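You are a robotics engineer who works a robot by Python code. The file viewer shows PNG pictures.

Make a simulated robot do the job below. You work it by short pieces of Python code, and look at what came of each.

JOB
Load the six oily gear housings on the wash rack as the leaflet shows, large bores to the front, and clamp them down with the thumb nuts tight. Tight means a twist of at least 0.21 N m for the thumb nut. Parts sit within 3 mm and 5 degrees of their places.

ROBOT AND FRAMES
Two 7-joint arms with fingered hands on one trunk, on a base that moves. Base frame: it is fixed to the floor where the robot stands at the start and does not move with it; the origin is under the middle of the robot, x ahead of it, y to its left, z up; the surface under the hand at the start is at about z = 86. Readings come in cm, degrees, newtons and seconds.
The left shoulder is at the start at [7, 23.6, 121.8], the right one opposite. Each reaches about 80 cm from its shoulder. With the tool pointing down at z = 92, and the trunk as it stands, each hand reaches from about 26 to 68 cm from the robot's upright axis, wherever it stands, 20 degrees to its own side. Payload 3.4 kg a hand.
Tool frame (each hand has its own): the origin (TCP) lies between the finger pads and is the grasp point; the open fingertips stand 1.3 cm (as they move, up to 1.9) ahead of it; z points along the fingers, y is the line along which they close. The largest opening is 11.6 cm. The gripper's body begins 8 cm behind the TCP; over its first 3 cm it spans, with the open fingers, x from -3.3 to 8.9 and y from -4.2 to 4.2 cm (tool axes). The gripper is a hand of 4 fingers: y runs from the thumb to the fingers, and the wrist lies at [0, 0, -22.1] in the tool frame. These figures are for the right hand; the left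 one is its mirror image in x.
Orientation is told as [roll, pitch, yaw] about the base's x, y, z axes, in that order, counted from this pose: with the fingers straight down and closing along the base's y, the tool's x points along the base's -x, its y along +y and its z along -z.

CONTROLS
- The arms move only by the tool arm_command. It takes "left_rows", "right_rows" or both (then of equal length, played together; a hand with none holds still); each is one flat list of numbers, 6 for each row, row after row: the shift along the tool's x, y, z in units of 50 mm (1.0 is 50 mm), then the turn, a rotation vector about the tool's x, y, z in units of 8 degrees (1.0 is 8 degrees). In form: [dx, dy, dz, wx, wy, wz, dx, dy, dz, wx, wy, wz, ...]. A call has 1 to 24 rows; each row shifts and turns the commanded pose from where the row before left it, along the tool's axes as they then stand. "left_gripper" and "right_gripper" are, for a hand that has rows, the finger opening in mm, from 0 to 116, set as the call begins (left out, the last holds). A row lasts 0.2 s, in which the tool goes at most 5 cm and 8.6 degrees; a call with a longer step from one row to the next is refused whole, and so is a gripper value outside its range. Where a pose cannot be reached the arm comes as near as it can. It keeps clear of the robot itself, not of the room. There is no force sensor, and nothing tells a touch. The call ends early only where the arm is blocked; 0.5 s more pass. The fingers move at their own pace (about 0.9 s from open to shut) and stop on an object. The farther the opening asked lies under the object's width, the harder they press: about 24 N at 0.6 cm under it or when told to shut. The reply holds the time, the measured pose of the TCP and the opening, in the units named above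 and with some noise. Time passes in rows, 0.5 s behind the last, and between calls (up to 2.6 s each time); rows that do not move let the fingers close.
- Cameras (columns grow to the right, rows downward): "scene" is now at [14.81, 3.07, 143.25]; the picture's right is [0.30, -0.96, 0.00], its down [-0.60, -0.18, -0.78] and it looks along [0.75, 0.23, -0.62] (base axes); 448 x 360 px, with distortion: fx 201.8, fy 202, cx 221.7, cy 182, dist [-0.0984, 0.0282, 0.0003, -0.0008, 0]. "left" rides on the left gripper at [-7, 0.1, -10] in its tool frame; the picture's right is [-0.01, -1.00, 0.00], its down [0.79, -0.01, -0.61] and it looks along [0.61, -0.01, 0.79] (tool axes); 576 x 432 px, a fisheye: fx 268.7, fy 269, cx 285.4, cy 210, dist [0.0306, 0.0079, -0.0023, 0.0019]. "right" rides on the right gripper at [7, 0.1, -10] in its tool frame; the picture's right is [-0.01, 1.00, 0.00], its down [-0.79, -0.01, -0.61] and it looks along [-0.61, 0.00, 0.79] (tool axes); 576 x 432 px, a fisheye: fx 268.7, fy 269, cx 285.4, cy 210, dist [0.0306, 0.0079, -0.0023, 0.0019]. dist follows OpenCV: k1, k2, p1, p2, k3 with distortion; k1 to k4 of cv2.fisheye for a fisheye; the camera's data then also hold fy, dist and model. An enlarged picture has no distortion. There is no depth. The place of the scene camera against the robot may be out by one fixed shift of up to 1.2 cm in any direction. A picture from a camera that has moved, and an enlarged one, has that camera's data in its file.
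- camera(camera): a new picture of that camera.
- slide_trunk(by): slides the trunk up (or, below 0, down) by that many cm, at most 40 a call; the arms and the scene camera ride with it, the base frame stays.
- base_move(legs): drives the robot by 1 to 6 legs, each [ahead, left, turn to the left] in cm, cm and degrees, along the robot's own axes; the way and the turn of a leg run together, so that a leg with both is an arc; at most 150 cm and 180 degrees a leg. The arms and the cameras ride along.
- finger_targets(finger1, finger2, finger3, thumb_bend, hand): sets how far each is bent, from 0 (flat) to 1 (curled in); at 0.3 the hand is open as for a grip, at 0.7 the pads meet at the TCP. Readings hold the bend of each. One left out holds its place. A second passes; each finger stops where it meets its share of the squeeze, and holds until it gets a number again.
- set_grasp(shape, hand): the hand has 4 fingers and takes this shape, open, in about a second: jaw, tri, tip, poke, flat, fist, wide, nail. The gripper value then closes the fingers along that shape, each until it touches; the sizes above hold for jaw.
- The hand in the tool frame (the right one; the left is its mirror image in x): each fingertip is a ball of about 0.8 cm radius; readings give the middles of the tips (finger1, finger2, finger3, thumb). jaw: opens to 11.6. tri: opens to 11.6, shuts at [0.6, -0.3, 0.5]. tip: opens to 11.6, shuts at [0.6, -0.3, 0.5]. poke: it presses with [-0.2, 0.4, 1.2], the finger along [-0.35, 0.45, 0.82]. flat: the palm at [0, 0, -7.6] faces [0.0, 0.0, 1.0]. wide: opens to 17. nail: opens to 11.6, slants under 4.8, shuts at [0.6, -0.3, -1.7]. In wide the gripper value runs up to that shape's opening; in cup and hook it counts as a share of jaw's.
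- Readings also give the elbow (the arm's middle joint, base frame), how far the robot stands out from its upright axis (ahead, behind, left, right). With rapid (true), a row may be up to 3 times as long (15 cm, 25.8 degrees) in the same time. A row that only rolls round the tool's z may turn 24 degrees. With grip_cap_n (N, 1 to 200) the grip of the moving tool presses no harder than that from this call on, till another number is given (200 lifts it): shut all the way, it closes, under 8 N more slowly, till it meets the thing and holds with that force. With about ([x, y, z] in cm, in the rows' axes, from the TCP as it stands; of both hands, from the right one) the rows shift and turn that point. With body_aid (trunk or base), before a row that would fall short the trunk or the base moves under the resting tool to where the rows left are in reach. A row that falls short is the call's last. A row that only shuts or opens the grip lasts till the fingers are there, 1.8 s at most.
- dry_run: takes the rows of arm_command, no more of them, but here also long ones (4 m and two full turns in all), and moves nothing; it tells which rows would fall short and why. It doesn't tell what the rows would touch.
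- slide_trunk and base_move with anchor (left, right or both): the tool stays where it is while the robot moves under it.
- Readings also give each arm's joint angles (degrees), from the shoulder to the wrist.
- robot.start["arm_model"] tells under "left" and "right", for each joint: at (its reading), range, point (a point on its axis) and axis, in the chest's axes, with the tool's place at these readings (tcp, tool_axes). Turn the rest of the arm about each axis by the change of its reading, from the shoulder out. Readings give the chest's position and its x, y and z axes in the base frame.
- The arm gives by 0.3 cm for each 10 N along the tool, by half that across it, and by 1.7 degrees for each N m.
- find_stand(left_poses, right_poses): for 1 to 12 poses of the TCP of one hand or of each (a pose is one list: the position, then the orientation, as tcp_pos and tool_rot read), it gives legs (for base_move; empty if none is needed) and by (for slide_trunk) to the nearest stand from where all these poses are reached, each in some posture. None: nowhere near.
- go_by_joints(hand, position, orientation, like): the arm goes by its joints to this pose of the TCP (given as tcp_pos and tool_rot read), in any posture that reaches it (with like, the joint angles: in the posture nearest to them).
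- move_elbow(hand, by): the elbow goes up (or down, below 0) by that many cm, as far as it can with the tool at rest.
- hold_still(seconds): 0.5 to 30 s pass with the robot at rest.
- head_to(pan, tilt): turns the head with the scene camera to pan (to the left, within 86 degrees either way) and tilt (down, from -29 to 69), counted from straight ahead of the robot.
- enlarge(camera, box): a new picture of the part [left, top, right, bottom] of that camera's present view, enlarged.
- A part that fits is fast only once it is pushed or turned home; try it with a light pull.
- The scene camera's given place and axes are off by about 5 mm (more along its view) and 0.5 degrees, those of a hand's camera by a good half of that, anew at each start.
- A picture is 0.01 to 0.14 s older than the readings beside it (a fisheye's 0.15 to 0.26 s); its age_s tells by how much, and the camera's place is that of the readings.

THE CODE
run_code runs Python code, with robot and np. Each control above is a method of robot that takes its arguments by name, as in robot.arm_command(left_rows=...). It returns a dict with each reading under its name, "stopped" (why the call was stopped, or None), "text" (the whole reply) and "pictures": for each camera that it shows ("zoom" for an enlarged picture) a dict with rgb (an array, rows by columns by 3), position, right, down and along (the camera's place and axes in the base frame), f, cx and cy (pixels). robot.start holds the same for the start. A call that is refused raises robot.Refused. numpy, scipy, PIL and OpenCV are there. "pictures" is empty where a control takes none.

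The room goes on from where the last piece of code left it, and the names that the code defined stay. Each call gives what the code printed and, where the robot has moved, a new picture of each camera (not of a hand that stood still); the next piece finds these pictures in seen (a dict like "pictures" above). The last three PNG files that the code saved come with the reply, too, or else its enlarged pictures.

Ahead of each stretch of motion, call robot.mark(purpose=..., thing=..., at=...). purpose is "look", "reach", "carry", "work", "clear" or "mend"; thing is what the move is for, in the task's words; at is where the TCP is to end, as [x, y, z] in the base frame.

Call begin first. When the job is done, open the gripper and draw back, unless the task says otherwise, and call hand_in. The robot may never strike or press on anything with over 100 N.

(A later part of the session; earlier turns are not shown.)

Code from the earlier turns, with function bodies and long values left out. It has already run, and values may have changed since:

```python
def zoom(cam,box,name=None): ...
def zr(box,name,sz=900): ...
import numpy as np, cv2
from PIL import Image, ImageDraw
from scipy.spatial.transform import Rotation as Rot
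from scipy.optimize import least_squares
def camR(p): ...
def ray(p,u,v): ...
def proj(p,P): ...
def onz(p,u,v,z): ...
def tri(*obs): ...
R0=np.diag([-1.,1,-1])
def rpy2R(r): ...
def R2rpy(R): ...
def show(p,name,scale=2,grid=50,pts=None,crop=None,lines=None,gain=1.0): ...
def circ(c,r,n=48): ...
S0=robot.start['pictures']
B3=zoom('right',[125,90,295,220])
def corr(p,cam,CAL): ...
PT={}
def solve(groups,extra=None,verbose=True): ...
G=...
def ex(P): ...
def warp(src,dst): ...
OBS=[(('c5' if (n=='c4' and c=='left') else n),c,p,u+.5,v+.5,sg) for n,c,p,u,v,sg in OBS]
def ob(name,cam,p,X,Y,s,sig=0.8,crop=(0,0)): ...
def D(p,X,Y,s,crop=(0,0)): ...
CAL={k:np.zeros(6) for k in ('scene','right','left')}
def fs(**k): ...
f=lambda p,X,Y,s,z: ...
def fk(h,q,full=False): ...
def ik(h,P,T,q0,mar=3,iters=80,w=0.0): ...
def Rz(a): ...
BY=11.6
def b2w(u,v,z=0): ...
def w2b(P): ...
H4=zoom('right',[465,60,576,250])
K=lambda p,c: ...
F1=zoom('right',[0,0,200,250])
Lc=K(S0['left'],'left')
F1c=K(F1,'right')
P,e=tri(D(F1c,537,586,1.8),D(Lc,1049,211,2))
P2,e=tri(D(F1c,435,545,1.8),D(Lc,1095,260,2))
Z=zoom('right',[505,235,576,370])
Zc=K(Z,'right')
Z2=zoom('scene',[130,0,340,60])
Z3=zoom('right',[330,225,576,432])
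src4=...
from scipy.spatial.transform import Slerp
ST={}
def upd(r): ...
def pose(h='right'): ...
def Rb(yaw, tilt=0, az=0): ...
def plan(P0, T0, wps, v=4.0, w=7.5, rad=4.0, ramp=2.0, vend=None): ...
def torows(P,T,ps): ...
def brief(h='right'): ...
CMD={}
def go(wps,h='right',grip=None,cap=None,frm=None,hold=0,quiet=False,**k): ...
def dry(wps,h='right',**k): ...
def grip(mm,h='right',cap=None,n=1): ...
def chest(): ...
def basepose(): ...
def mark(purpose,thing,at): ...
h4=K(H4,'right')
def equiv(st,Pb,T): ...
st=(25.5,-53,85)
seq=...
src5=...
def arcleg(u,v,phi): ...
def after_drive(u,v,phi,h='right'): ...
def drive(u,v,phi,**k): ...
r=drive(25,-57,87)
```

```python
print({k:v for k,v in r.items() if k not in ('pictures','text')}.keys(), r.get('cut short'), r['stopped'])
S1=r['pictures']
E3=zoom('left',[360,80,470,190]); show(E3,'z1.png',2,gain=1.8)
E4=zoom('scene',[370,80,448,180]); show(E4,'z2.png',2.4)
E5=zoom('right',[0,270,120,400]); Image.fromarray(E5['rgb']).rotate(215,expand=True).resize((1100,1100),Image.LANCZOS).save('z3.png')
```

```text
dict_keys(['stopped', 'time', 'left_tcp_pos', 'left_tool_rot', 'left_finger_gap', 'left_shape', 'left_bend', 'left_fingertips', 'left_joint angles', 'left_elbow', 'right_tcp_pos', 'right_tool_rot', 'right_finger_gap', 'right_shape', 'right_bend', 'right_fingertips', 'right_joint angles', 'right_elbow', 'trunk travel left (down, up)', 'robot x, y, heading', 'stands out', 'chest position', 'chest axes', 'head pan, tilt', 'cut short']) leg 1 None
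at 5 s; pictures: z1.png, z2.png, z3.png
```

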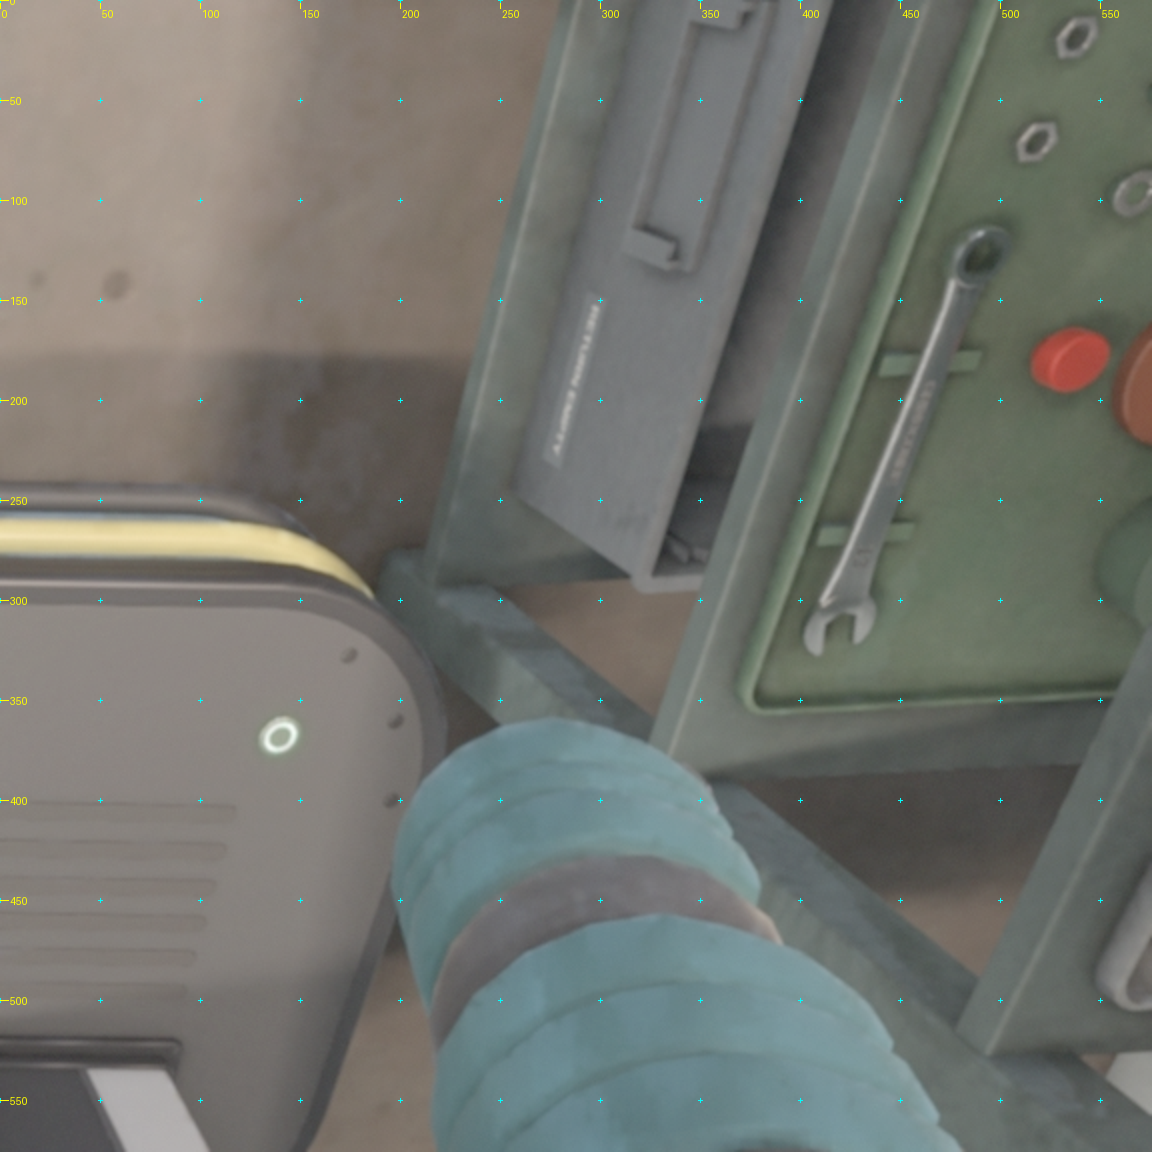

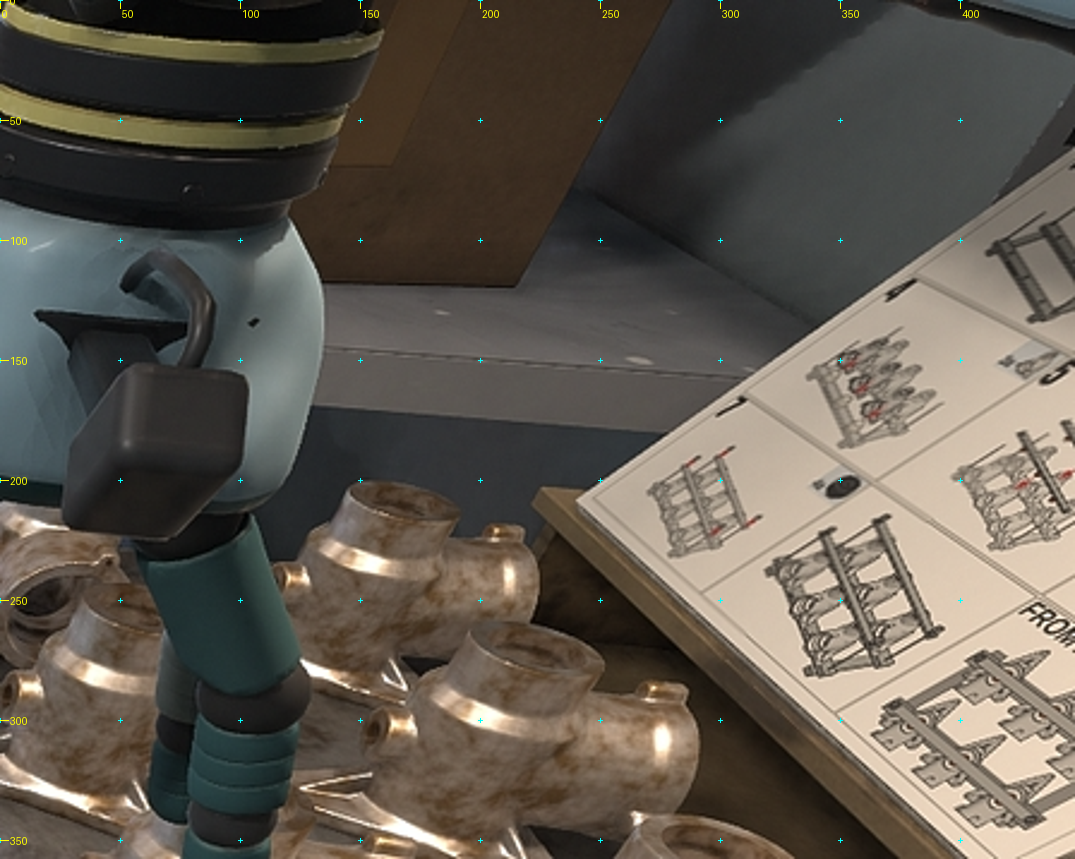

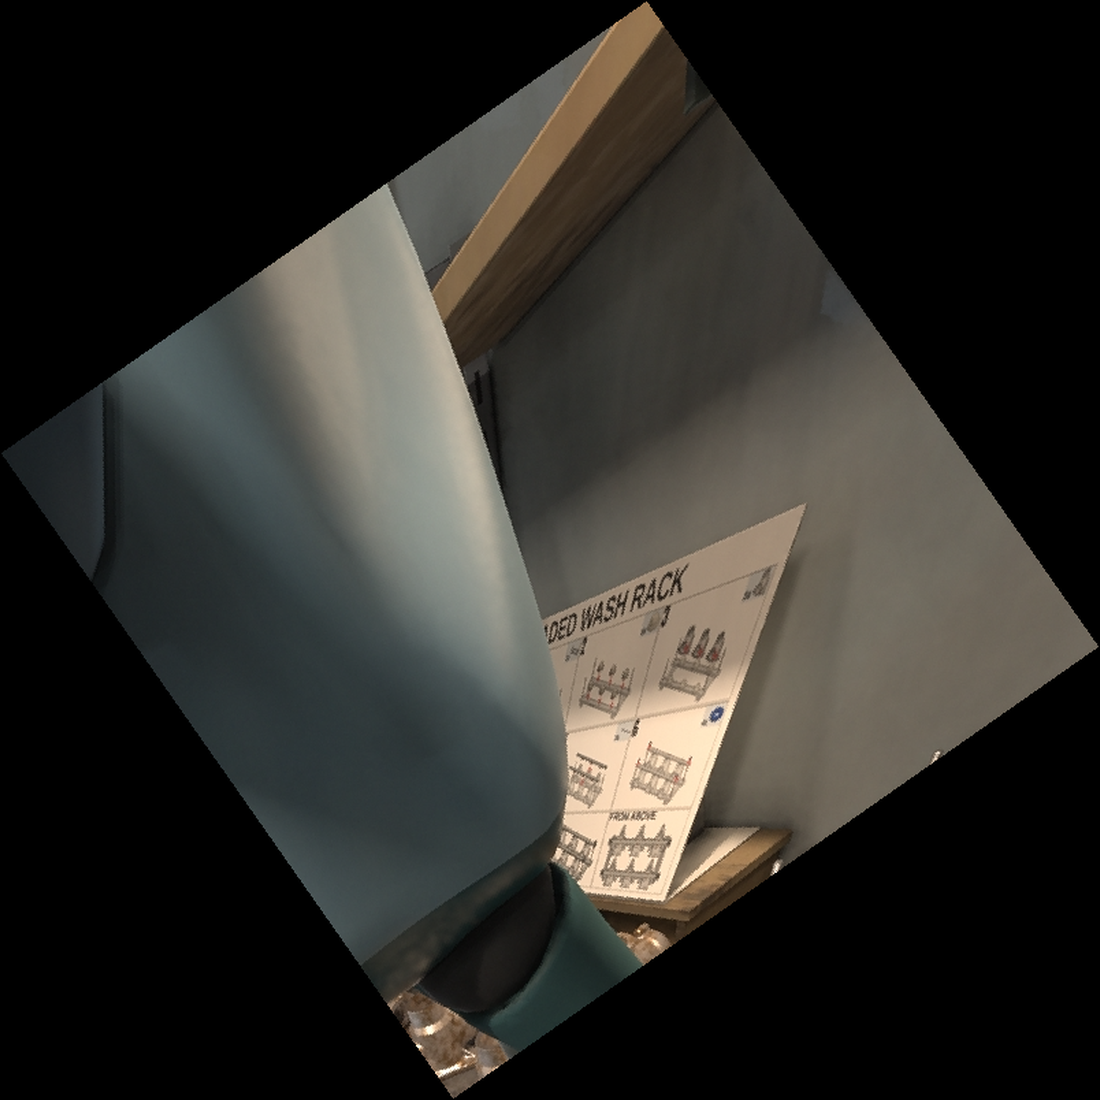

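```python
e3=K(E3,'left')
print('leg foot',w2b(onz(e3,382/2,570/2,0)),w2b(onz(e3,395/2,549/2,0)),'base edge',w2b(onz(e3,446/2,730/2,23)),'front',w2b(onz(e3,100/2,517/2,13.5)))
for z in (8,10,12,15): print('low shelf',z,w2b(onz(e3,425/2,580/2,z)),w2b(onz(e3,562/2,2/2,z)))
mark('look','wash rack',pose()[0])
r=upd(robot.head_to(pan=-58,tilt=45)); print(r['text'][-400:])
```

```text
leg foot [ 51.59 -45.38  -0.  ] [ 52.1  -44.12   0.  ] base edge [ 46.48 -45.95  23.  ] front [ 29.51 -36.53  13.5 ]
low shelf 8 [ 50.61 -43.26   8.  ] [ 50.66 -14.66   8.  ]
low shelf 10 [ 49.66 -42.53  10.  ] [ 49.71 -14.43  10.  ]
low shelf 12 [ 48.71 -41.8   12.  ] [ 48.76 -14.2   12.  ]
low shelf 15 [ 47.29 -40.69  15.  ] [ 47.34 -13.85  15.  ]
63, 0.54]]
right_joint angles: [126.4, 12.8, -105.6, 66.0, -55.2, 98.8, 141.0]
right_elbow: [58.53, -19.26, 137.54]
trunk travel left (down, up): [-72.5, 21.5]
robot x, y, heading: [35.43, -51.99, 97.1]
stands out: [56.6, 26.3, 53.5, 34.2]
chest position: [35.2, -51.62, 121.7]
chest axes: [[-0.1216, 0.9926, -0.003], [-0.9926, -0.1217, -0.0011], [-0.0014, 0.0028, 1.0]]
head pan, tilt: [-58.0, 44.9]
at 7 s; pictures: scene
```

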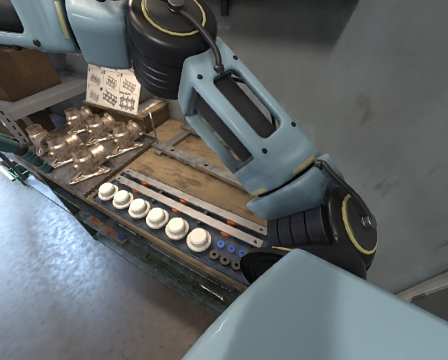

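```python
src6='''
from scipy.ndimage import map_coordinates, gaussian_filter
from scipy.sparse import lil_matrix
def campose(cam):
    # present (nominal) data of a camera
    p=robot.camera(camera=cam)['pictures'][cam]; return p
def zoomat(cam,full,P,rad,minbox=0):
    pc=K(full,cam); P=np.array(P,float); R=camR(pc); d=P-pc['position']; d/=np.linalg.norm(d)
    a=np.cross(d,R[:,1]); a/=np.linalg.norm(a); b=np.cross(d,a)
    q=proj(pc,[P+a*rad,P-a*rad,P+b*rad,P-b*rad]); H,W=full['rgb'].shape[:2]
    lo=q.min(0); hi=q.max(0); c=(lo+hi)/2; hw=np.maximum((hi-lo)/2,max(minbox/2,8))
    box=[int(max(0,min(W-16,c[0]-hw[0]))),int(max(0,min(H-16,c[1]-hw[1]))),int(min(W,max(16,c[0]+hw[0]+1))),int(min(H,max(16,c[1]+hw[1]+1)))]
    return zoom(cam,box)
def projc(p,cam,P): return proj(K(p,cam),P)
def plane_pts(p,uv,C,n):
    d=np.c_[(uv[:,0]-p['cx'])/p['f'],(uv[:,1]-p['cy'])/p['f'],np.ones(len(uv))]@camR(p).T; o=np.array(p['position'])
    return o+d*(((C-o)@n)/(d@n))[:,None]
def chan(rgb,ch):
    a=rgb.astype(float)
    if ch=='gray': return a.mean(2)
    if ch=='blue': return a[...,2]-a[...,0]
    if ch=='red': return a[...,0]-a[...,2]
    if ch=='log': return 60*np.log(a.mean(2)+8)
def fitcirc(p,C,r,pol=0,srch=.3,arc=None,fixr=False,n=(0,0,1.),ch='gray',N=72,sm=1.0,thr=.3,iters=3):
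    # p: corrected pinhole picture; pol +1: inside brighter; arc: (az0,az1) in degrees, counted from the direction away from the camera
    g=gaussian_filter(chan(p['rgb'],ch),sm); C=np.array(C,float); n=np.array(n,float); n/=np.linalg.norm(n)
    e1=C-np.array(p['position']); e1-=n*(e1@n); e1/=np.linalg.norm(e1); e2=np.cross(n,e1); H,W=g.shape
    a=np.radians(np.linspace(-180,180,N,endpoint=False) if arc is None else np.concatenate([np.linspace(x,y,max(4,int(N*(y-x)/300))) for x,y in np.atleast_2d(arc)]))
    dirs=np.cos(a)[:,None]*e1+np.sin(a)[:,None]*e2; rng=np.random.default_rng(0); r0=r
    for it in range(iters):
        s=np.linspace(-srch,srch,61); X=C+dirs[:,None,:]*(r+s)[None,:,None]
        uv=proj(p,X.reshape(-1,3)).reshape(len(a),-1,2); I=map_coordinates(g,[uv[...,1]-.5,uv[...,0]-.5],order=3,mode='nearest')
        dI=-np.gradient(I,axis=1); dI=np.abs(dI) if pol==0 else dI*pol
        k=np.clip(dI.argmax(1),1,59); ii=np.arange(len(a)); y0,y1,y2=dI[ii,k-1],dI[ii,k],dI[ii,k+1]
        off=np.clip(.5*(y0-y2)/np.minimum(y0-2*y1+y2,-1e-9),-1,1); rr=r+s[k]+off*(s[1]-s[0])
        E=C+dirs*rr[:,None]; q=proj(p,E); ok=(y1>thr*np.median(y1))&(k>1)&(k<59)&(q[:,0]>2)&(q[:,0]<W-2)&(q[:,1]>2)&(q[:,1]<H-2)
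        xy=np.c_[(E-C)@e1,(E-C)@e2]
        if ok.sum()<6: return None
        pxs=np.linalg.norm(C-p['position'])/p['f']; tol=max(.02,1.2*pxs); best=None; idx=np.where(ok)[0]
        for t in range(200):
            j=rng.choice(idx,3,replace=False); A=np.c_[2*xy[j],np.ones(3)]
            if abs(np.linalg.det(A))<1e-4*r*r: continue
            z=np.linalg.solve(A,(xy[j]**2).sum(1)); R_=np.sqrt(max(z[2]+z[0]**2+z[1]**2,0))
            if abs(R_-r0)>(.06*r0+.03 if fixr else .3*r0): continue
            m=ok&(np.abs(np.linalg.norm(xy-z[:2],axis=1)-R_)<tol)
            if best is None or m.sum()>best[0].sum(): best=(m,z[:2],R_)
        if best is None or best[0].sum()<5: return None
        m=best[0]; f=least_squares(lambda z:np.linalg.norm(xy[m]-z[:2],axis=1)-(r0 if fixr else z[2]),[*best[1],best[2]])
        C=C+f.x[0]*e1+f.x[1]*e2; r=r0 if fixr else f.x[2]; srch=max(srch*.5,3*pxs)
    return dict(C=C,r=r,rms=float(np.sqrt(np.mean(f.fun**2))),frac=m.mean(),uv=proj(p,C),pts=proj(p,E[m]),ring=proj(p,C+r*(np.cos(np.linspace(0,6.2832,60))[:,None]*e1+np.sin(np.linspace(0,6.2832,60))[:,None]*e2)))
def tile(items,name,sz=280,cols=4,gain=1.0):
    ims=[]
    for p,fs,label in items:
        fs=[f for f in (fs if isinstance(fs,list) else [fs]) if f is not None]
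        a=p['rgb'] if gain==1 else (255*(p['rgb']/255.)**(1/gain)).astype(np.uint8); im=Image.fromarray(a)
        if fs:
            g=np.vstack([f['ring'] for f in fs]); c=(g.min(0)+g.max(0))/2; hw=(g.max(0)-g.min(0)).max()*.8+6
        else: c=np.array(im.size)/2; hw=max(im.size)/2
        x0,y0=int(c[0]-hw),int(c[1]-hw); w=int(2*hw); im=im.crop((x0,y0,x0+w,y0+w)).resize((sz,sz),Image.BICUBIC); d=ImageDraw.Draw(im); s=sz/w
        for f in fs:
            for u,v in f['ring'][::2]: d.point(((u-x0)*s,(v-y0)*s),fill=(0,255,0))
            for u,v in f.get('pts',[]): d.rectangle([(u-x0)*s-.6,(v-y0)*s-.6,(u-x0)*s+.6,(v-y0)*s+.6],fill=(255,0,0))
        d.text((3,3),label,fill=(255,255,0)); ims.append(im)
    cols=min(cols,len(ims)); out=Image.new('RGB',(sz*cols,sz*((len(ims)+cols-1)//cols)))
    for i,im in enumerate(ims): out.paste(im,(sz*(i%cols),sz*(i//cols)))
    out.save(name)
'''
open('geo.py','a').write(src6); exec(src6)
print(ST['right_tcp_pos'],ST['right_tool_rot'])
fr=campose('right'); fsn=campose('scene')
for i in range(3):
    rr=robot.camera(camera='right'); print(rr.get('time'),rr.get('right_tcp_pos'),rr['pictures']['right']['position'],rr['pictures']['right']['along'].round(4).tolist())
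items=[]
for cam,full in (('right',fr),('scene',fsn)):
    for n in ['c1','c2','c3','c4','c5','c6']:
        z=zoomat(cam,full,PT[n],4.5); f=fitcirc(K(z,cam),PT[n],2.1,pol=1,srch=.6)
        if f: print(cam,n,f['C']-PT[n],round(f['r'],3),round(f['rms'],3),round(f['frac'],2))
        items.append((z,f,cam+n))
tile(items,'z1.png')
```

```text
[34.47, -1.39, 121.36] [-0.1, 0.2, 96.9]
None None [ 35.22  -8.18 131.32] [-0.067, 0.5997, -0.7974]
None None [ 35.22  -8.18 131.32] [-0.067, 0.5997, -0.7974]
None None [ 35.22  -8.18 131.32] [-0.067, 0.5997, -0.7974]
right c1 [-0.12  0.47  0.  ] 2.266 0.009 0.88
right c2 [-0.12  0.45  0.  ] 2.265 0.008 0.67
right c3 [-0.12  0.44  0.  ] 2.267 0.01 0.85
right c4 [-0.11  0.48  0.  ] 2.277 0.013 0.86
right c5 [-0.14  0.41  0.  ] 2.276 0.016 0.92
right c6 [-0.12  0.49  0.  ] 2.297 0.013 0.44
scene c1 [-0.27  0.07  0.  ] 2.265 0.009 0.9
scene c2 [-0.26  0.04  0.  ] 2.266 0.009 0.92
scene c3 [-0.27  0.04  0.  ] 2.262 0.006 0.9
scene c4 [-0.27  0.06  0.  ] 2.267 0.008 0.9
scene c5 [-0.29 -0.01  0.  ] 2.264 0.011 0.89
scene c6 [-0.29  0.12  0.  ] 2.265 0.01 0.89
at 7 s; pictures: z1.png
```

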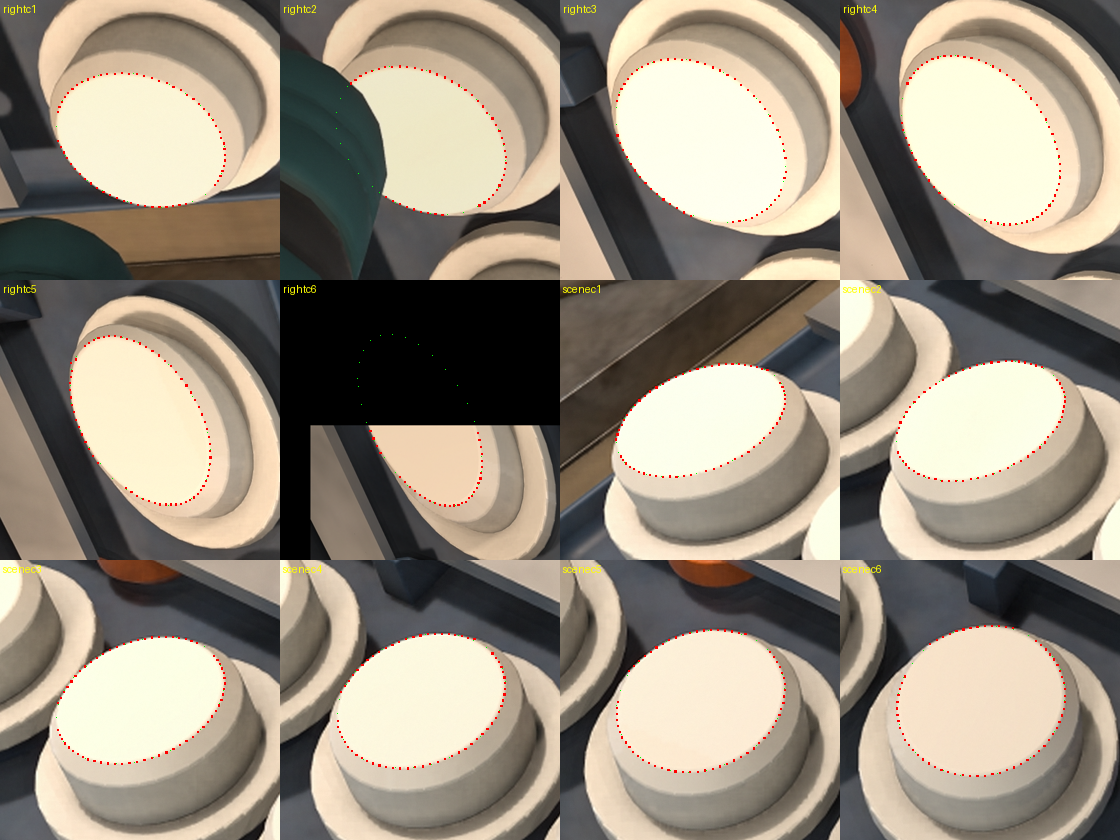

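```python
np.set_printoptions(precision=3,suppress=True,linewidth=160)
for p in (S1['right'],fr): print(p['position'],p['right'],p['along'])
print(S1['left']['position'],campose('left')['position'])
def mount(p,P,T): return T.T@(p['position']-P),T.T@camR(p)
print(mount(fr,*pose())); print(mount(S0['right'],np.array(robot.start['right_tcp_pos']),rpy2R(robot.start['right_tool_rot'])))
items=[]
RAD=dict(b=.45,h=.8,w=1.2,n=.42)
for cam,full in (('right',fr),('scene',fsn)):
    for n in ['b1L','b2L','b1R','b2R','hFL','hFM','hFR','hBL','hBM','hBR','w1','w4','n1','n4']:
        q=projc(full,cam,PT[n]); H,W=full['rgb'].shape[:2]
        if not(-30<q[0]<W+30 and -30<q[1]<H+30): continue
        z=zoomat(cam,full,PT[n],2.5); C=PT[n]+([-.12,.45,0] if cam=='right' else [-.27,.05,0])
        f=fitcirc(K(z,cam),C,RAD[n[0]],pol=0,srch=.25)
        if f: print(cam,n,f['C']-PT[n],round(f['r'],3),round(f['rms'],3),round(f['frac'],2))
        items.append((z,f,cam+n))
tile(items,'z1.png',220,5)
```

```text
Traceback (most recent call last):
  File "code24", line 3, in <module>
    for p in (S1['right'],fr): print(p['position'],p['right'],p['along'])
              ~~^^^^^^^^^
KeyError: 'right'
at 7 s; pictures: none, as the robot has not moved
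```

```python
print(S1.keys(),seen.keys())
for p in (fr,): print(p['position'],p['right'],p['along'])
def mount(p,P,T): return T.T@(p['position']-P),T.T@camR(p)
print(mount(fr,*pose())); print(mount(S0['right'],np.array(robot.start['right_tcp_pos']),rpy2R(robot.start['right_tool_rot'])))
items=[]
RAD=dict(b=.45,h=.8,w=1.2,n=.42)
for cam,full in (('right',fr),('scene',fsn)):
    for n in ['b1L','b2L','b1R','b2R','hFL','hFM','hFR','hBL','hBM','hBR','w1','w4','n1','n4']:
        q=projc(full,cam,PT[n]); H,W=full['rgb'].shape[:2]
        if not(-30<q[0]<W+30 and -30<q[1]<H+30): continue
        z=zoomat(cam,full,PT[n],2.5); C=PT[n]+([-.12,.45,0] if cam=='right' else [-.27,.05,0])
        f=fitcirc(K(z,cam),C,RAD[n[0]],pol=0,srch=.25)
        if f: print(cam,n,f['C']-PT[n],round(f['r'],3),round(f['rms'],3),round(f['frac'],2))
        items.append((z,f,cam+n))
tile(items,'z1.png',220,5)
```

```text
dict_keys([]) dict_keys(['scene', 'right', 'left'])
[ 35.22  -8.18 131.32] [-0.994 -0.114 -0.002] [-0.067  0.6   -0.797]
(array([ 6.866,  0.054, -9.936]), array([[-0.006, -0.795, -0.606],
       [ 1.   , -0.005, -0.004],
       [ 0.   , -0.606,  0.795]]))
(array([  6.987,   0.085, -10.038]), array([[-0.011, -0.795, -0.606],
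       [ 1.   , -0.01 , -0.005],
       [-0.003, -0.606,  0.795]]))
right b1L [-0.127  0.5    0.   ] 0.601 0.003 0.5
right b2L [-0.097  0.682  0.   ] 0.479 0.019 0.6
right hFL [-0.247  0.578  0.   ] 0.843 0.013 0.88
right hFM [-0.16   0.537  0.   ] 0.846 0.01 0.85
right hBL [-0.036  0.624  0.   ] 0.831 0.017 1.0
scene b1L [-0.333 -0.046  0.   ] 0.495 0.013 0.82
scene b2L [-0.37  -0.063  0.   ] 0.495 0.014 0.85
scene b1R [-0.426  0.093  0.   ] 0.518 0.012 0.57
scene b2R [-0.411  0.142  0.   ] 0.524 0.013 0.65
scene hFL [-0.584  0.067  0.   ] 0.832 0.018 0.89
scene hFM [-0.515  0.118  0.   ] 0.841 0.013 0.86
scene hFR [-0.071  0.071  0.   ] 0.633 0.017 0.53
scene hBL [-0.423 -0.126  0.   ] 0.774 0.026 0.43
scene hBM [-0.557  0.068  0.   ] 0.79 0.024 0.5
scene hBR [-0.116 -0.075  0.   ] 0.708 0.02 0.38
scene w1 [-0.321  0.032  0.   ] 1.182 0.011 0.81
scene w4 [-0.466 -0.103  0.   ] 1.135 0.014 0.46
scene n1 [-0.247 -0.065  0.   ] 0.515 0.011 0.97
scene n4 [-0.131  0.127  0.   ] 0.431 0.011 0.44
at 7 s; pictures: z1.png
```

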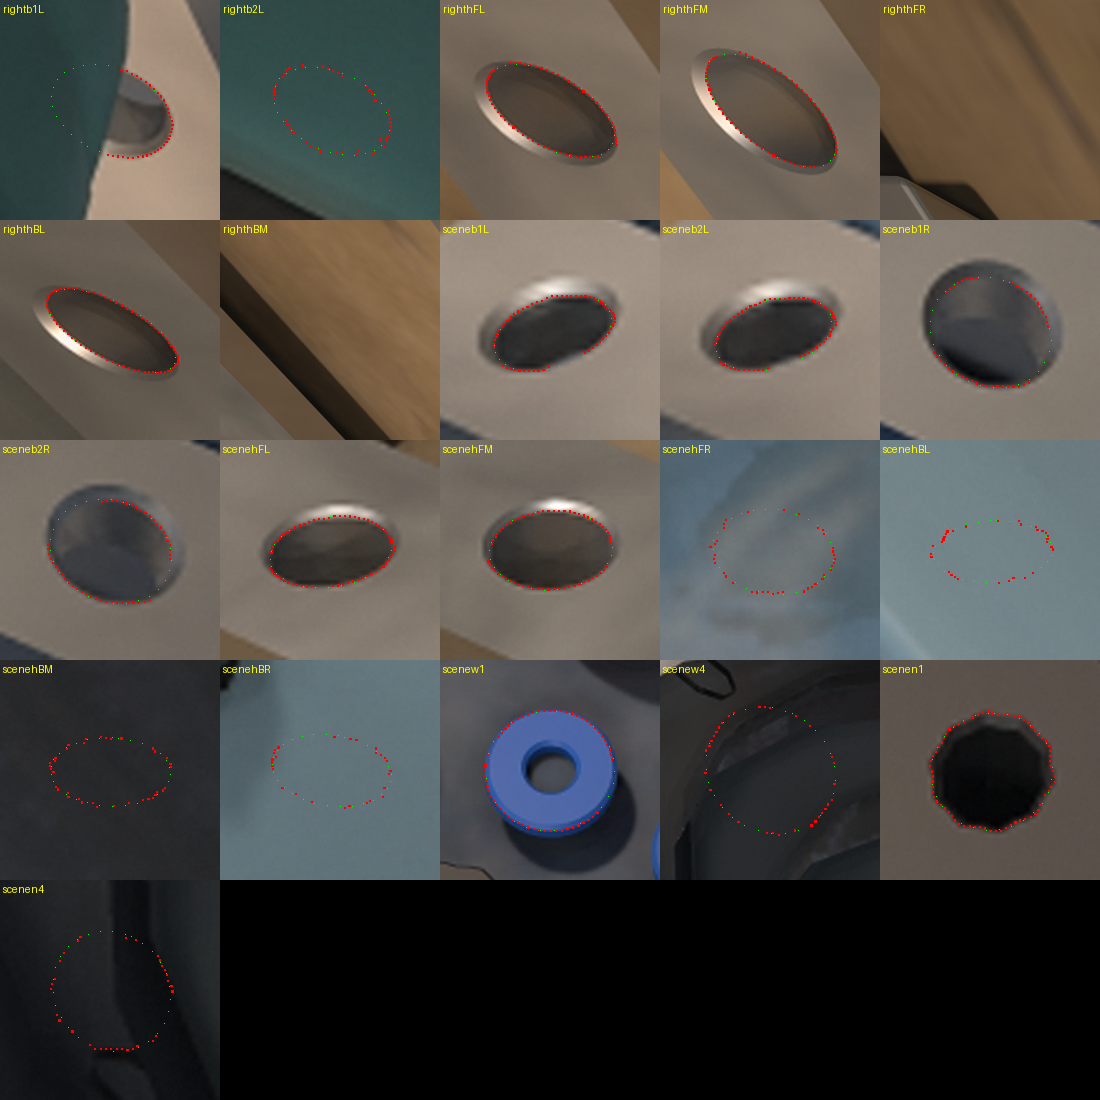

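```python
src7='''
def addob(name,cam,p,uv,sigpx=None,sigcm=None):
    o,d=ray(p,uv[0],uv[1]); R=camR(p); key=(cam,)+tuple(np.round(p['position'],2))+tuple(np.round(p['along'],4))
    if key not in POS: POS[key]=dict(cam=cam,o=o,R=R,stand=STAND[0],i=len(POS))
    sg=sigpx/p['f'] if sigpx else sigcm/np.linalg.norm(PT[name]-o)
    OB2[:]=[x for x in OB2 if not(x[0]==name and x[1]==key)]
    OB2.append((name,key,R.T@d,max(sg,1.5e-4)))
def BA(extra=None,verbose=True,pn=(.04,.04),sn=(.1,.08),show_pts=None):
    names=sorted({o[0] for o in OB2}); ni={n:i for i,n in enumerate(names)}; cams=['scene','right','left']
    keys=sorted({o[1] for o in OB2},key=lambda k:POS[k]['i']); ki={k:i for i,k in enumerate(keys)}; ns=STAND[0]+1
    O=np.array([POS[k]['o'] for k in keys]); RR=np.array([POS[k]['R'] for k in keys]); ci=np.array([cams.index(k[0]) for k in keys]); si=np.array([POS[k]['stand'] for k in keys])
    oi=np.array([ki[o[1]] for o in OB2]); pi=np.array([ni[o[0]] for o in OB2]); DD=np.array([o[2] for o in OB2]); SG=np.array([o[3] for o in OB2])
    nk=len(keys); a=18; b=a+3; c=b+3*ns; d=c+6*nk
    x0=np.r_[np.concatenate([CAL[k] for k in cams]),CAL.get('shift',np.zeros(3)),np.concatenate([SCOR.get(i,np.zeros(3)) for i in range(ns)]),np.concatenate([POS[k].get('e',np.zeros(6)) for k in keys]),np.concatenate([PT[n] for n in names])]
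    CEN=np.array([80.,0,0]); pri=np.r_[[.4,.4,.6,.4,.4,.4],[.2,.2,.3,.25,.25,.25]*2,[.6]*3,[sn[0],sn[0],sn[1]]*ns,([pn[0]]*3+[pn[1]]*3)*nk]
    def res(x):
        C=x[:a].reshape(3,6)[ci]; S=x[b:c].reshape(ns,3)[si]; E=x[c:d].reshape(nk,6); P=x[d:].reshape(-1,3)
        o=O+np.einsum('kij,kj->ki',RR,C[:,:3]+E[:,:3])+(ci==0)[:,None]*x[a:b]; R=RR@Rot.from_rotvec(np.radians(C[:,3:]+E[:,3:])).as_matrix()
        Q=Rot.from_rotvec(np.c_[np.zeros((nk,2)),np.radians(S[:,2])]).as_matrix(); o=np.einsum('kij,kj->ki',Q,o-CEN)+CEN+np.c_[S[:,:2],np.zeros(nk)]; R=Q@R
        v=np.einsum('nji,nj->ni',R[oi],P[pi]-o[oi]); v/=np.linalg.norm(v,axis=1)[:,None]
        r=[((v-DD)/SG[:,None]).ravel(),x[:d]/pri]
        if extra: r.append(np.array(extra({n:P[i] for n,i in ni.items()})))
        return np.concatenate(r)
    S=least_squares(res,x0,loss='soft_l1',f_scale=2.5,x_scale='jac',max_nfev=25); x=S.x
    for i,k in enumerate(cams): CAL[k]=x[6*i:6*i+6]
    CAL['shift']=x[a:b]
    for i in range(ns): SCOR[i]=x[b+3*i:b+3*i+3]
    for i,k in enumerate(keys): POS[k]['e']=x[c+6*i:c+6*i+6]
    for n,i in ni.items(): PT[n]=x[d+3*i:d+3*i+3]
    sd=np.sqrt(np.diag(np.linalg.pinv(S.jac.T@S.jac)))
    if verbose:
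        print('cost %.1f n %d'%(S.cost,len(OB2)),'right',CAL['right'],'+-',sd[6:12]); print('stands',{i:SCOR[i].round(2).tolist() for i in range(ns)})
        print('pose noise rms',np.sqrt((x[c:d].reshape(-1,6)**2).mean(0)),'last',x[d-6:d])
        rr=np.linalg.norm(S.fun[:3*len(OB2)].reshape(-1,3),axis=1)
        bad=[(OB2[i][0],OB2[i][1][0],POS[OB2[i][1]]['i'],round(rr[i],1)) for i in np.where(rr>4)[0]]
        if bad: print('outliers',bad)
        for n in (show_pts or []): print(n,PT[n],'bench',w2b(PT[n]),'+-',sd[d+3*ni[n]:d+3*ni[n]+3])
def K(p,cam):
    q=corr(p,cam,CAL)
    if cam=='scene': q['position']=q['position']+CAL.get('shift',0)
    return q
def tobase(P):
    # map point -> the readings' frame at the present stand
    S=SCOR.get(STAND[0],np.zeros(3)); CEN=np.array([80.,0,0]); return Rz(-S[2])@(np.array(P)-CEN-[S[0],S[1],0])+CEN
'''
open('geo.py','a').write(src7); exec(src7)
POS={}; OB2=[]; SCOR={}; STAND=[0]
for n,c,p,u,v,sg in OBS:
    if n[0] in 'ABC' and n[1]=='c': continue
    addob(n,c,p,(u,v),sigpx=sg*(1.5 if n[0] in 'hbs' else 1))
STAND[0]=1
def seatobs(cam,full,names,items=None,srch=.5,z=None):
    for n in names:
        z=zoomat(cam,full,tobase(PT[n]),4.0); f=fitcirc(K(z,cam),tobase(PT[n]),2.26,pol=1,srch=srch)
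        if items is not None: items.append((z,f,cam+n))
        if f and f['frac']>.5 and f['rms']<.03 and abs(f['r']-2.26)<.08:
            addob(n,cam,z,f['uv'],sigcm=.015); print(cam,n,f['C']-tobase(PT[n]),round(f['r'],3),round(f['rms'],3),round(f['frac'],2))
        else: print(cam,n,'rejected')
seatobs('right',fr,['c1','c2','c3','c4','c5'],srch=.7); seatobs('scene',fsn,['c%d'%i for i in range(1,7)])
for z,f,l in items:
    if l in ('righthFL','righthFM','righthBL','sceneb1L','sceneb2L','sceneb1R','sceneb2R','scenehFL','scenehFM','scenew1','scenen1'):
        addob(l[5:],l[:5],z,f['uv'],sigcm=.05)
def ex2(P):
    r=ex(P)
    for g in G:
        g=[n for n in g if n in P]
        if g: m=np.mean([P[n][2] for n in g]); r+=[(P[n][2]-m)/.02 for n in g]
    return r
G[4]=['hFL','hFM','hFR','hBL','hBM','hBR']; G.append(['sFL','sBL','sFR','sBR']); G.append(['hFL','sFL'][:1])
def ex3(P): return ex2(P)+[(P['sFL'][2]-P['hFL'][2]-.1)/.08]
BA(ex3,show_pts=['c6','c5','c1','hFL','hFM','hFR','hBL','hBM','hBR','tBL','b1L','w1','n1','At'])
print(CAL)
# flange and boss of a seat
it2=[]
z=zoomat('scene',fsn,PT['c6'],5); zc=K(z,'scene'); C=tobase(PT['c6']); fs_=[]
for dz,r_,arc in ((-.45,2.6,(100,260)),(-2.2,2.6,(110,250)),(-2.2,3.5,(70,290)),(-2.9,3.6,(120,240))):
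    f=fitcirc(zc,C+[0,0,dz],r_,srch=.2,arc=arc); fs_.append(f)
    o=zc['position']; d=f['C']-o; t=np.linalg.norm((C-o)[:2])/np.linalg.norm(d[:2]); print(dz,'z',(o+d*t)[2]-C[2],'r',f['r']*t,f['rms'],f['frac'])
tile([(z,fs_,'c6')],'z1.png',800)
```

```text
right c1 rejected
right c2 rejected
right c3 rejected
right c4 [-0.112  0.475  0.   ] 2.273 0.012 0.83
right c5 rejected
scene c1 [-0.255  0.071  0.   ] 2.267 0.01 0.94
scene c2 [-0.255  0.041  0.   ] 2.265 0.009 0.93
scene c3 [-0.272  0.022  0.   ] 2.268 0.007 0.93
scene c4 [-0.272  0.078  0.   ] 2.263 0.008 0.93
scene c5 [-0.285  0.006  0.   ] 2.259 0.01 0.92
scene c6 [-0.284  0.117  0.   ] 2.267 0.009 0.89
cost 15.3 n 88 right [ 0.136 -0.116 -0.305  0.046 -0.144  0.2  ] +- [0.103 0.146 0.178 0.141 0.114 0.121]
stands {0: [-0.01, 0.02, 0.0], 1: [0.01, -0.02, -0.0]}
pose noise rms [0.002 0.006 0.004 0.014 0.004 0.011] last [ 0.    -0.008 -0.005  0.02   0.    -0.013]
c6 [ 59.843 -16.838  91.169] bench [ 55.236 -28.527  91.169] +- [0.138 0.121 0.232]
c5 [58.308 -9.041 91.156] bench [ 55.299 -20.581  91.156] +- [0.133 0.117 0.231]
c1 [52.133 21.985 91.167] bench [55.489 11.053 91.167] +- [0.146 0.16  0.232]
hFL [83.522 22.042 89.227] bench [86.248  4.797 89.227] +- [0.243 0.209 0.276]
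hFM [85.432  3.611 89.229] bench [ 84.413 -13.641  89.229] +- [0.237 0.171 0.275]
hFR [ 87.366 -14.864  89.228] bench [ 82.593 -32.128  89.228] +- [0.29  0.191 0.276]
hBL [102.997  24.054  89.228] bench [105.731   2.852  89.228] +- [0.34  0.248 0.276]
hBM [104.935   5.556  89.228] bench [103.909 -15.657  89.228] +- [0.393 0.231 0.276]
hBR [106.784 -12.89   89.228] bench [102.011 -34.099  89.228] +- [0.405 0.234 0.276]
tBL [102.008  33.471 104.748] bench [106.655  12.276 104.748] +- [0.439 0.27  0.261]
b1L [58.542 24.795 89.082] bench [62.332 12.517 89.082] +- [0.166 0.175 0.247]
w1 [ 63.379 -22.27   87.256] bench [ 57.607 -34.559  87.256] +- [0.157 0.136 0.261]
n1 [ 59.429 -23.048  87.993] bench [ 53.581 -34.527  87.993] +- [0.146 0.133 0.255]
At [45.226 40.94  87.332] bench [52.534 31.01  87.332] +- [0.177 0.219 0.271]
{'scene': array([-0.03 ,  0.102, -0.242, -0.289, -0.447, -0.084]), 'right': array([ 0.136, -0.116, -0.305,  0.046, -0.144,  0.2  ]), 'left': array([ 0.029, -0.045, -0.005,  0.046, -0.145, -0.128]), 'shift': array([-0.176,  0.176, -0.059])}
-0.45 z -0.5478325026614357 r 2.620387288316554 0.012133074285604457 1.0
-2.2 z -2.487396107217293 r 2.5653905102936347 0.019723190039744116 0.7575757575757576
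-2.2 z -2.4425591294778286 r 3.587709555812425 0.015327422646758413 1.0
-2.9 z -3.1733699321325446 r 3.609603551275536 0.0047970145007234675 1.0
at 7 s; pictures: z1.png
```

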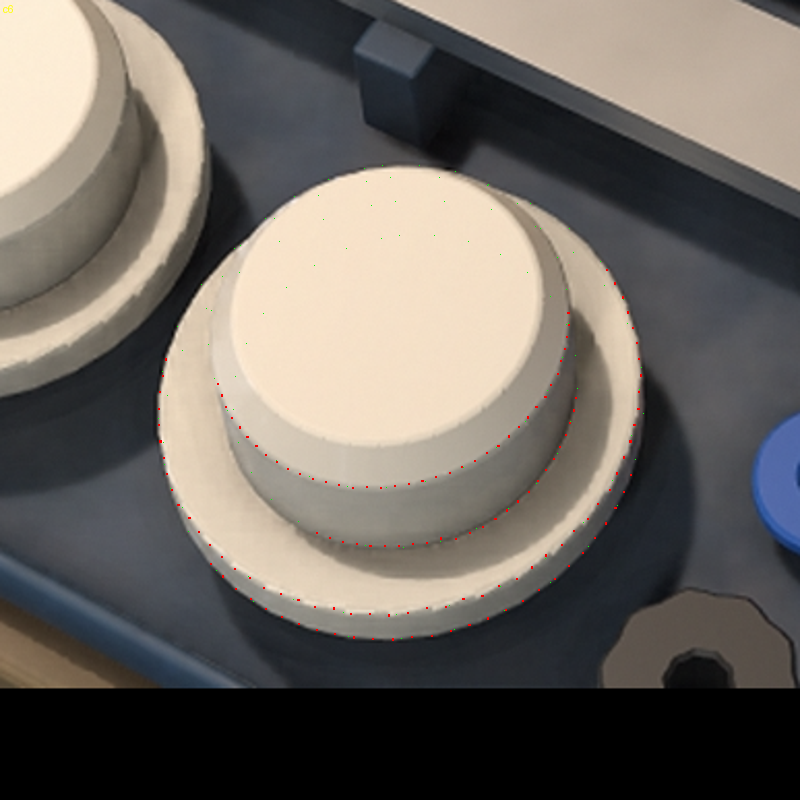

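```python
np.set_printoptions(precision=2,suppress=True,linewidth=160)
C=tobase(PT['c6']); P0,T0=pose()
wps=[(C+[0,0,6.5],Rb(88))]
r=dry(wps+[(C+[0,0,-.5],Rb(88))])
```

```text
14 rows: every row is in reach
right fingertips at the last pose, as now bent (base frame): [[53.8, -19.7, 90.1], [53.1, -16.0, 90.2], [66.1, -13.8, 90.1], [66.8, -17.5, 90.1]]
at 7 s; pictures: scene
```

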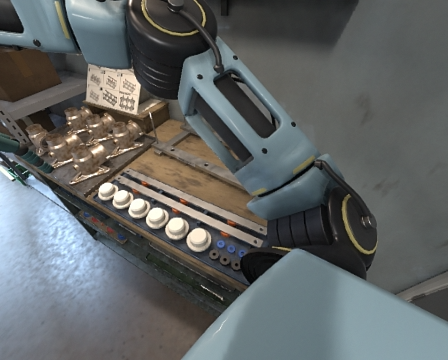

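```python
mark('reach','seat',C+[0,0,-.6])
r=go([(C+[-2,2,12],Rb(88)),(C+[0,0,5],Rb(88))],grip=62)
print(ST['right_fingertips'],ST['right_bend'],r['pictures'].keys())
fr=campose('right'); print(mount(fr,*pose()),mount(fr,*CMD['right']))
```

```text
12 rows; err [ 0.24  0.15 -0.06]
t=9.8 right tcp [ 60.07 -16.66  96.11] bench [ 55.49 -28.4   96.11] rot [ 0.  -0.1 88.1] gap 6.16 q [ 118   87 -126  140  -96   83  140] elbow [ 76. -51. 122.] chest z 121.89
[[1.87, 3.89, 0.45], [-1.92, 3.85, 0.55], [-1.92, -3.86, 0.5], [1.89, -3.92, 0.47]] [0.49, 0.49, 0.49, 0.48] dict_keys([])
(array([ 6.88,  0.14, -9.99]), array([[-0.01, -0.8 , -0.61],
       [ 1.  , -0.01, -0.  ],
       [-0.  , -0.61,  0.8 ]])) (array([ 6.78, -0.13, -9.92]), array([[-0.01, -0.79, -0.61],
       [ 1.  , -0.  , -0.  ],
       [-0.  , -0.61,  0.79]]))
at 10 s; pictures: scene, right
```

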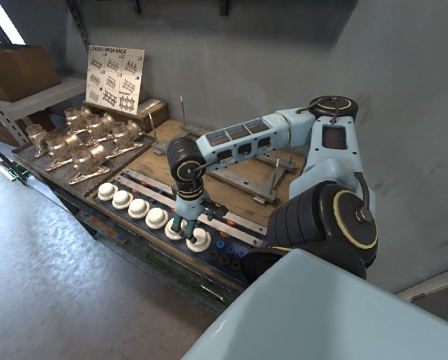

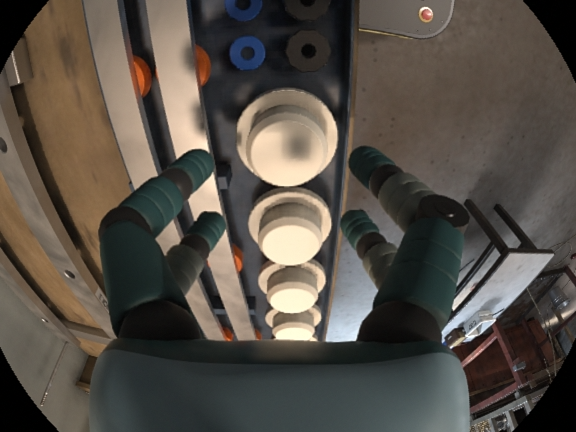

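```python
src8='''
def obs(cam,full,names,items=None,srch=None,quiet=False,add=True):
    out={}
    for n in names:
        C=tobase(PT[n]); k=n[0]; sp=SPEC[k]; pc=K(full,cam)
        q=proj(pc,C); H,W=full['rgb'].shape[:2]
        if not(-5<q[0]<W+5 and -5<q[1]<H+5): print(n,'out of view'); continue
        z=zoomat(cam,full,C,sp['view']); f=fitcirc(K(z,cam),C,sp['r'],pol=sp['pol'],srch=srch or sp['srch'],ch=sp.get('ch','gray'),arc=sp.get('arc'),sm=sp.get('sm',1.))
        if items is not None: items.append((z,f,cam+' '+n))
        ok=bool(f and f['frac']>sp.get('frac',.5) and f['rms']<.03 and abs(f['r']-sp['r'])<sp['tol'])
        if ok:
            if add: addob(n,cam,z,f['uv'],sigcm=sp['sig'])
            out[n]=(z,f)
        if not quiet: print(cam,n,'ok ' if ok else 'REJ',*( (f['C']-C,round(f['r'],3),round(f['rms'],3),round(f['frac'],2)) if f else ()))
    return out
'''
open('geo.py','a').write(src8); exec(src8)
SPEC=dict(c=dict(view=3.6,r=2.26,pol=1,srch=.3,tol=.09,sig=.015),
          h=dict(view=2.0,r=.83,pol=-1,srch=.3,tol=.06,sig=.03),
          b=dict(view=1.6,r=.5,pol=-1,srch=.2,tol=.05,sig=.03),
          w=dict(view=2.0,r=.5,pol=-1,srch=.2,tol=.1,sig=.03,ch='blue'),
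          n=dict(view=2.0,r=.5,pol=-1,srch=.2,tol=.06,sig=.03,ch='log'))
items=[]
o=obs('right',fr,['c6','c5','c4','c3','w1','w2','n1','n2','hFR','hFM','hFL','b1L','b2L'],items)
fsn=campose('scene')
tile(items,'z1.png',270,4)
z=zoomat('scene',fsn,b2w(100,48,108),24); Image.fromarray(z['rgb']).resize((1120,895),Image.LANCZOS).save('z2.png')
```

```text
right c6 ok  [-0.08  0.22  0.  ] 2.264 0.008 0.83
right c5 ok  [-0.09  0.18  0.  ] 2.262 0.007 0.9
right c4 ok  [-0.08  0.16  0.  ] 2.267 0.011 0.75
right c3 REJ [-0.08  0.1   0.  ] 2.258 0.01 0.49
right w1 ok  [-0.08  0.21  0.  ] 0.447 0.006 1.0
right w2 ok  [-0.06  0.23  0.  ] 0.445 0.006 1.0
right n1 ok  [-0.1   0.24  0.  ] 0.478 0.012 0.69
right n2 REJ [-0.01  0.2   0.  ] 0.434 0.01 0.72
right hFR ok  [0.02 0.35 0.  ] 0.823 0.009 0.64
right hFM ok  [-0.    0.38  0.  ] 0.837 0.008 0.72
right hFL REJ [0.12 0.05 0.  ] 0.669 0.018 0.33
right b1L REJ [ 0.03 -0.04  0.  ] 0.482 0.015 0.42
right b2L REJ [ 0.12 -0.02  0.  ] 0.473 0.016 0.47
at 10 s; pictures: z1.png, z2.png
```

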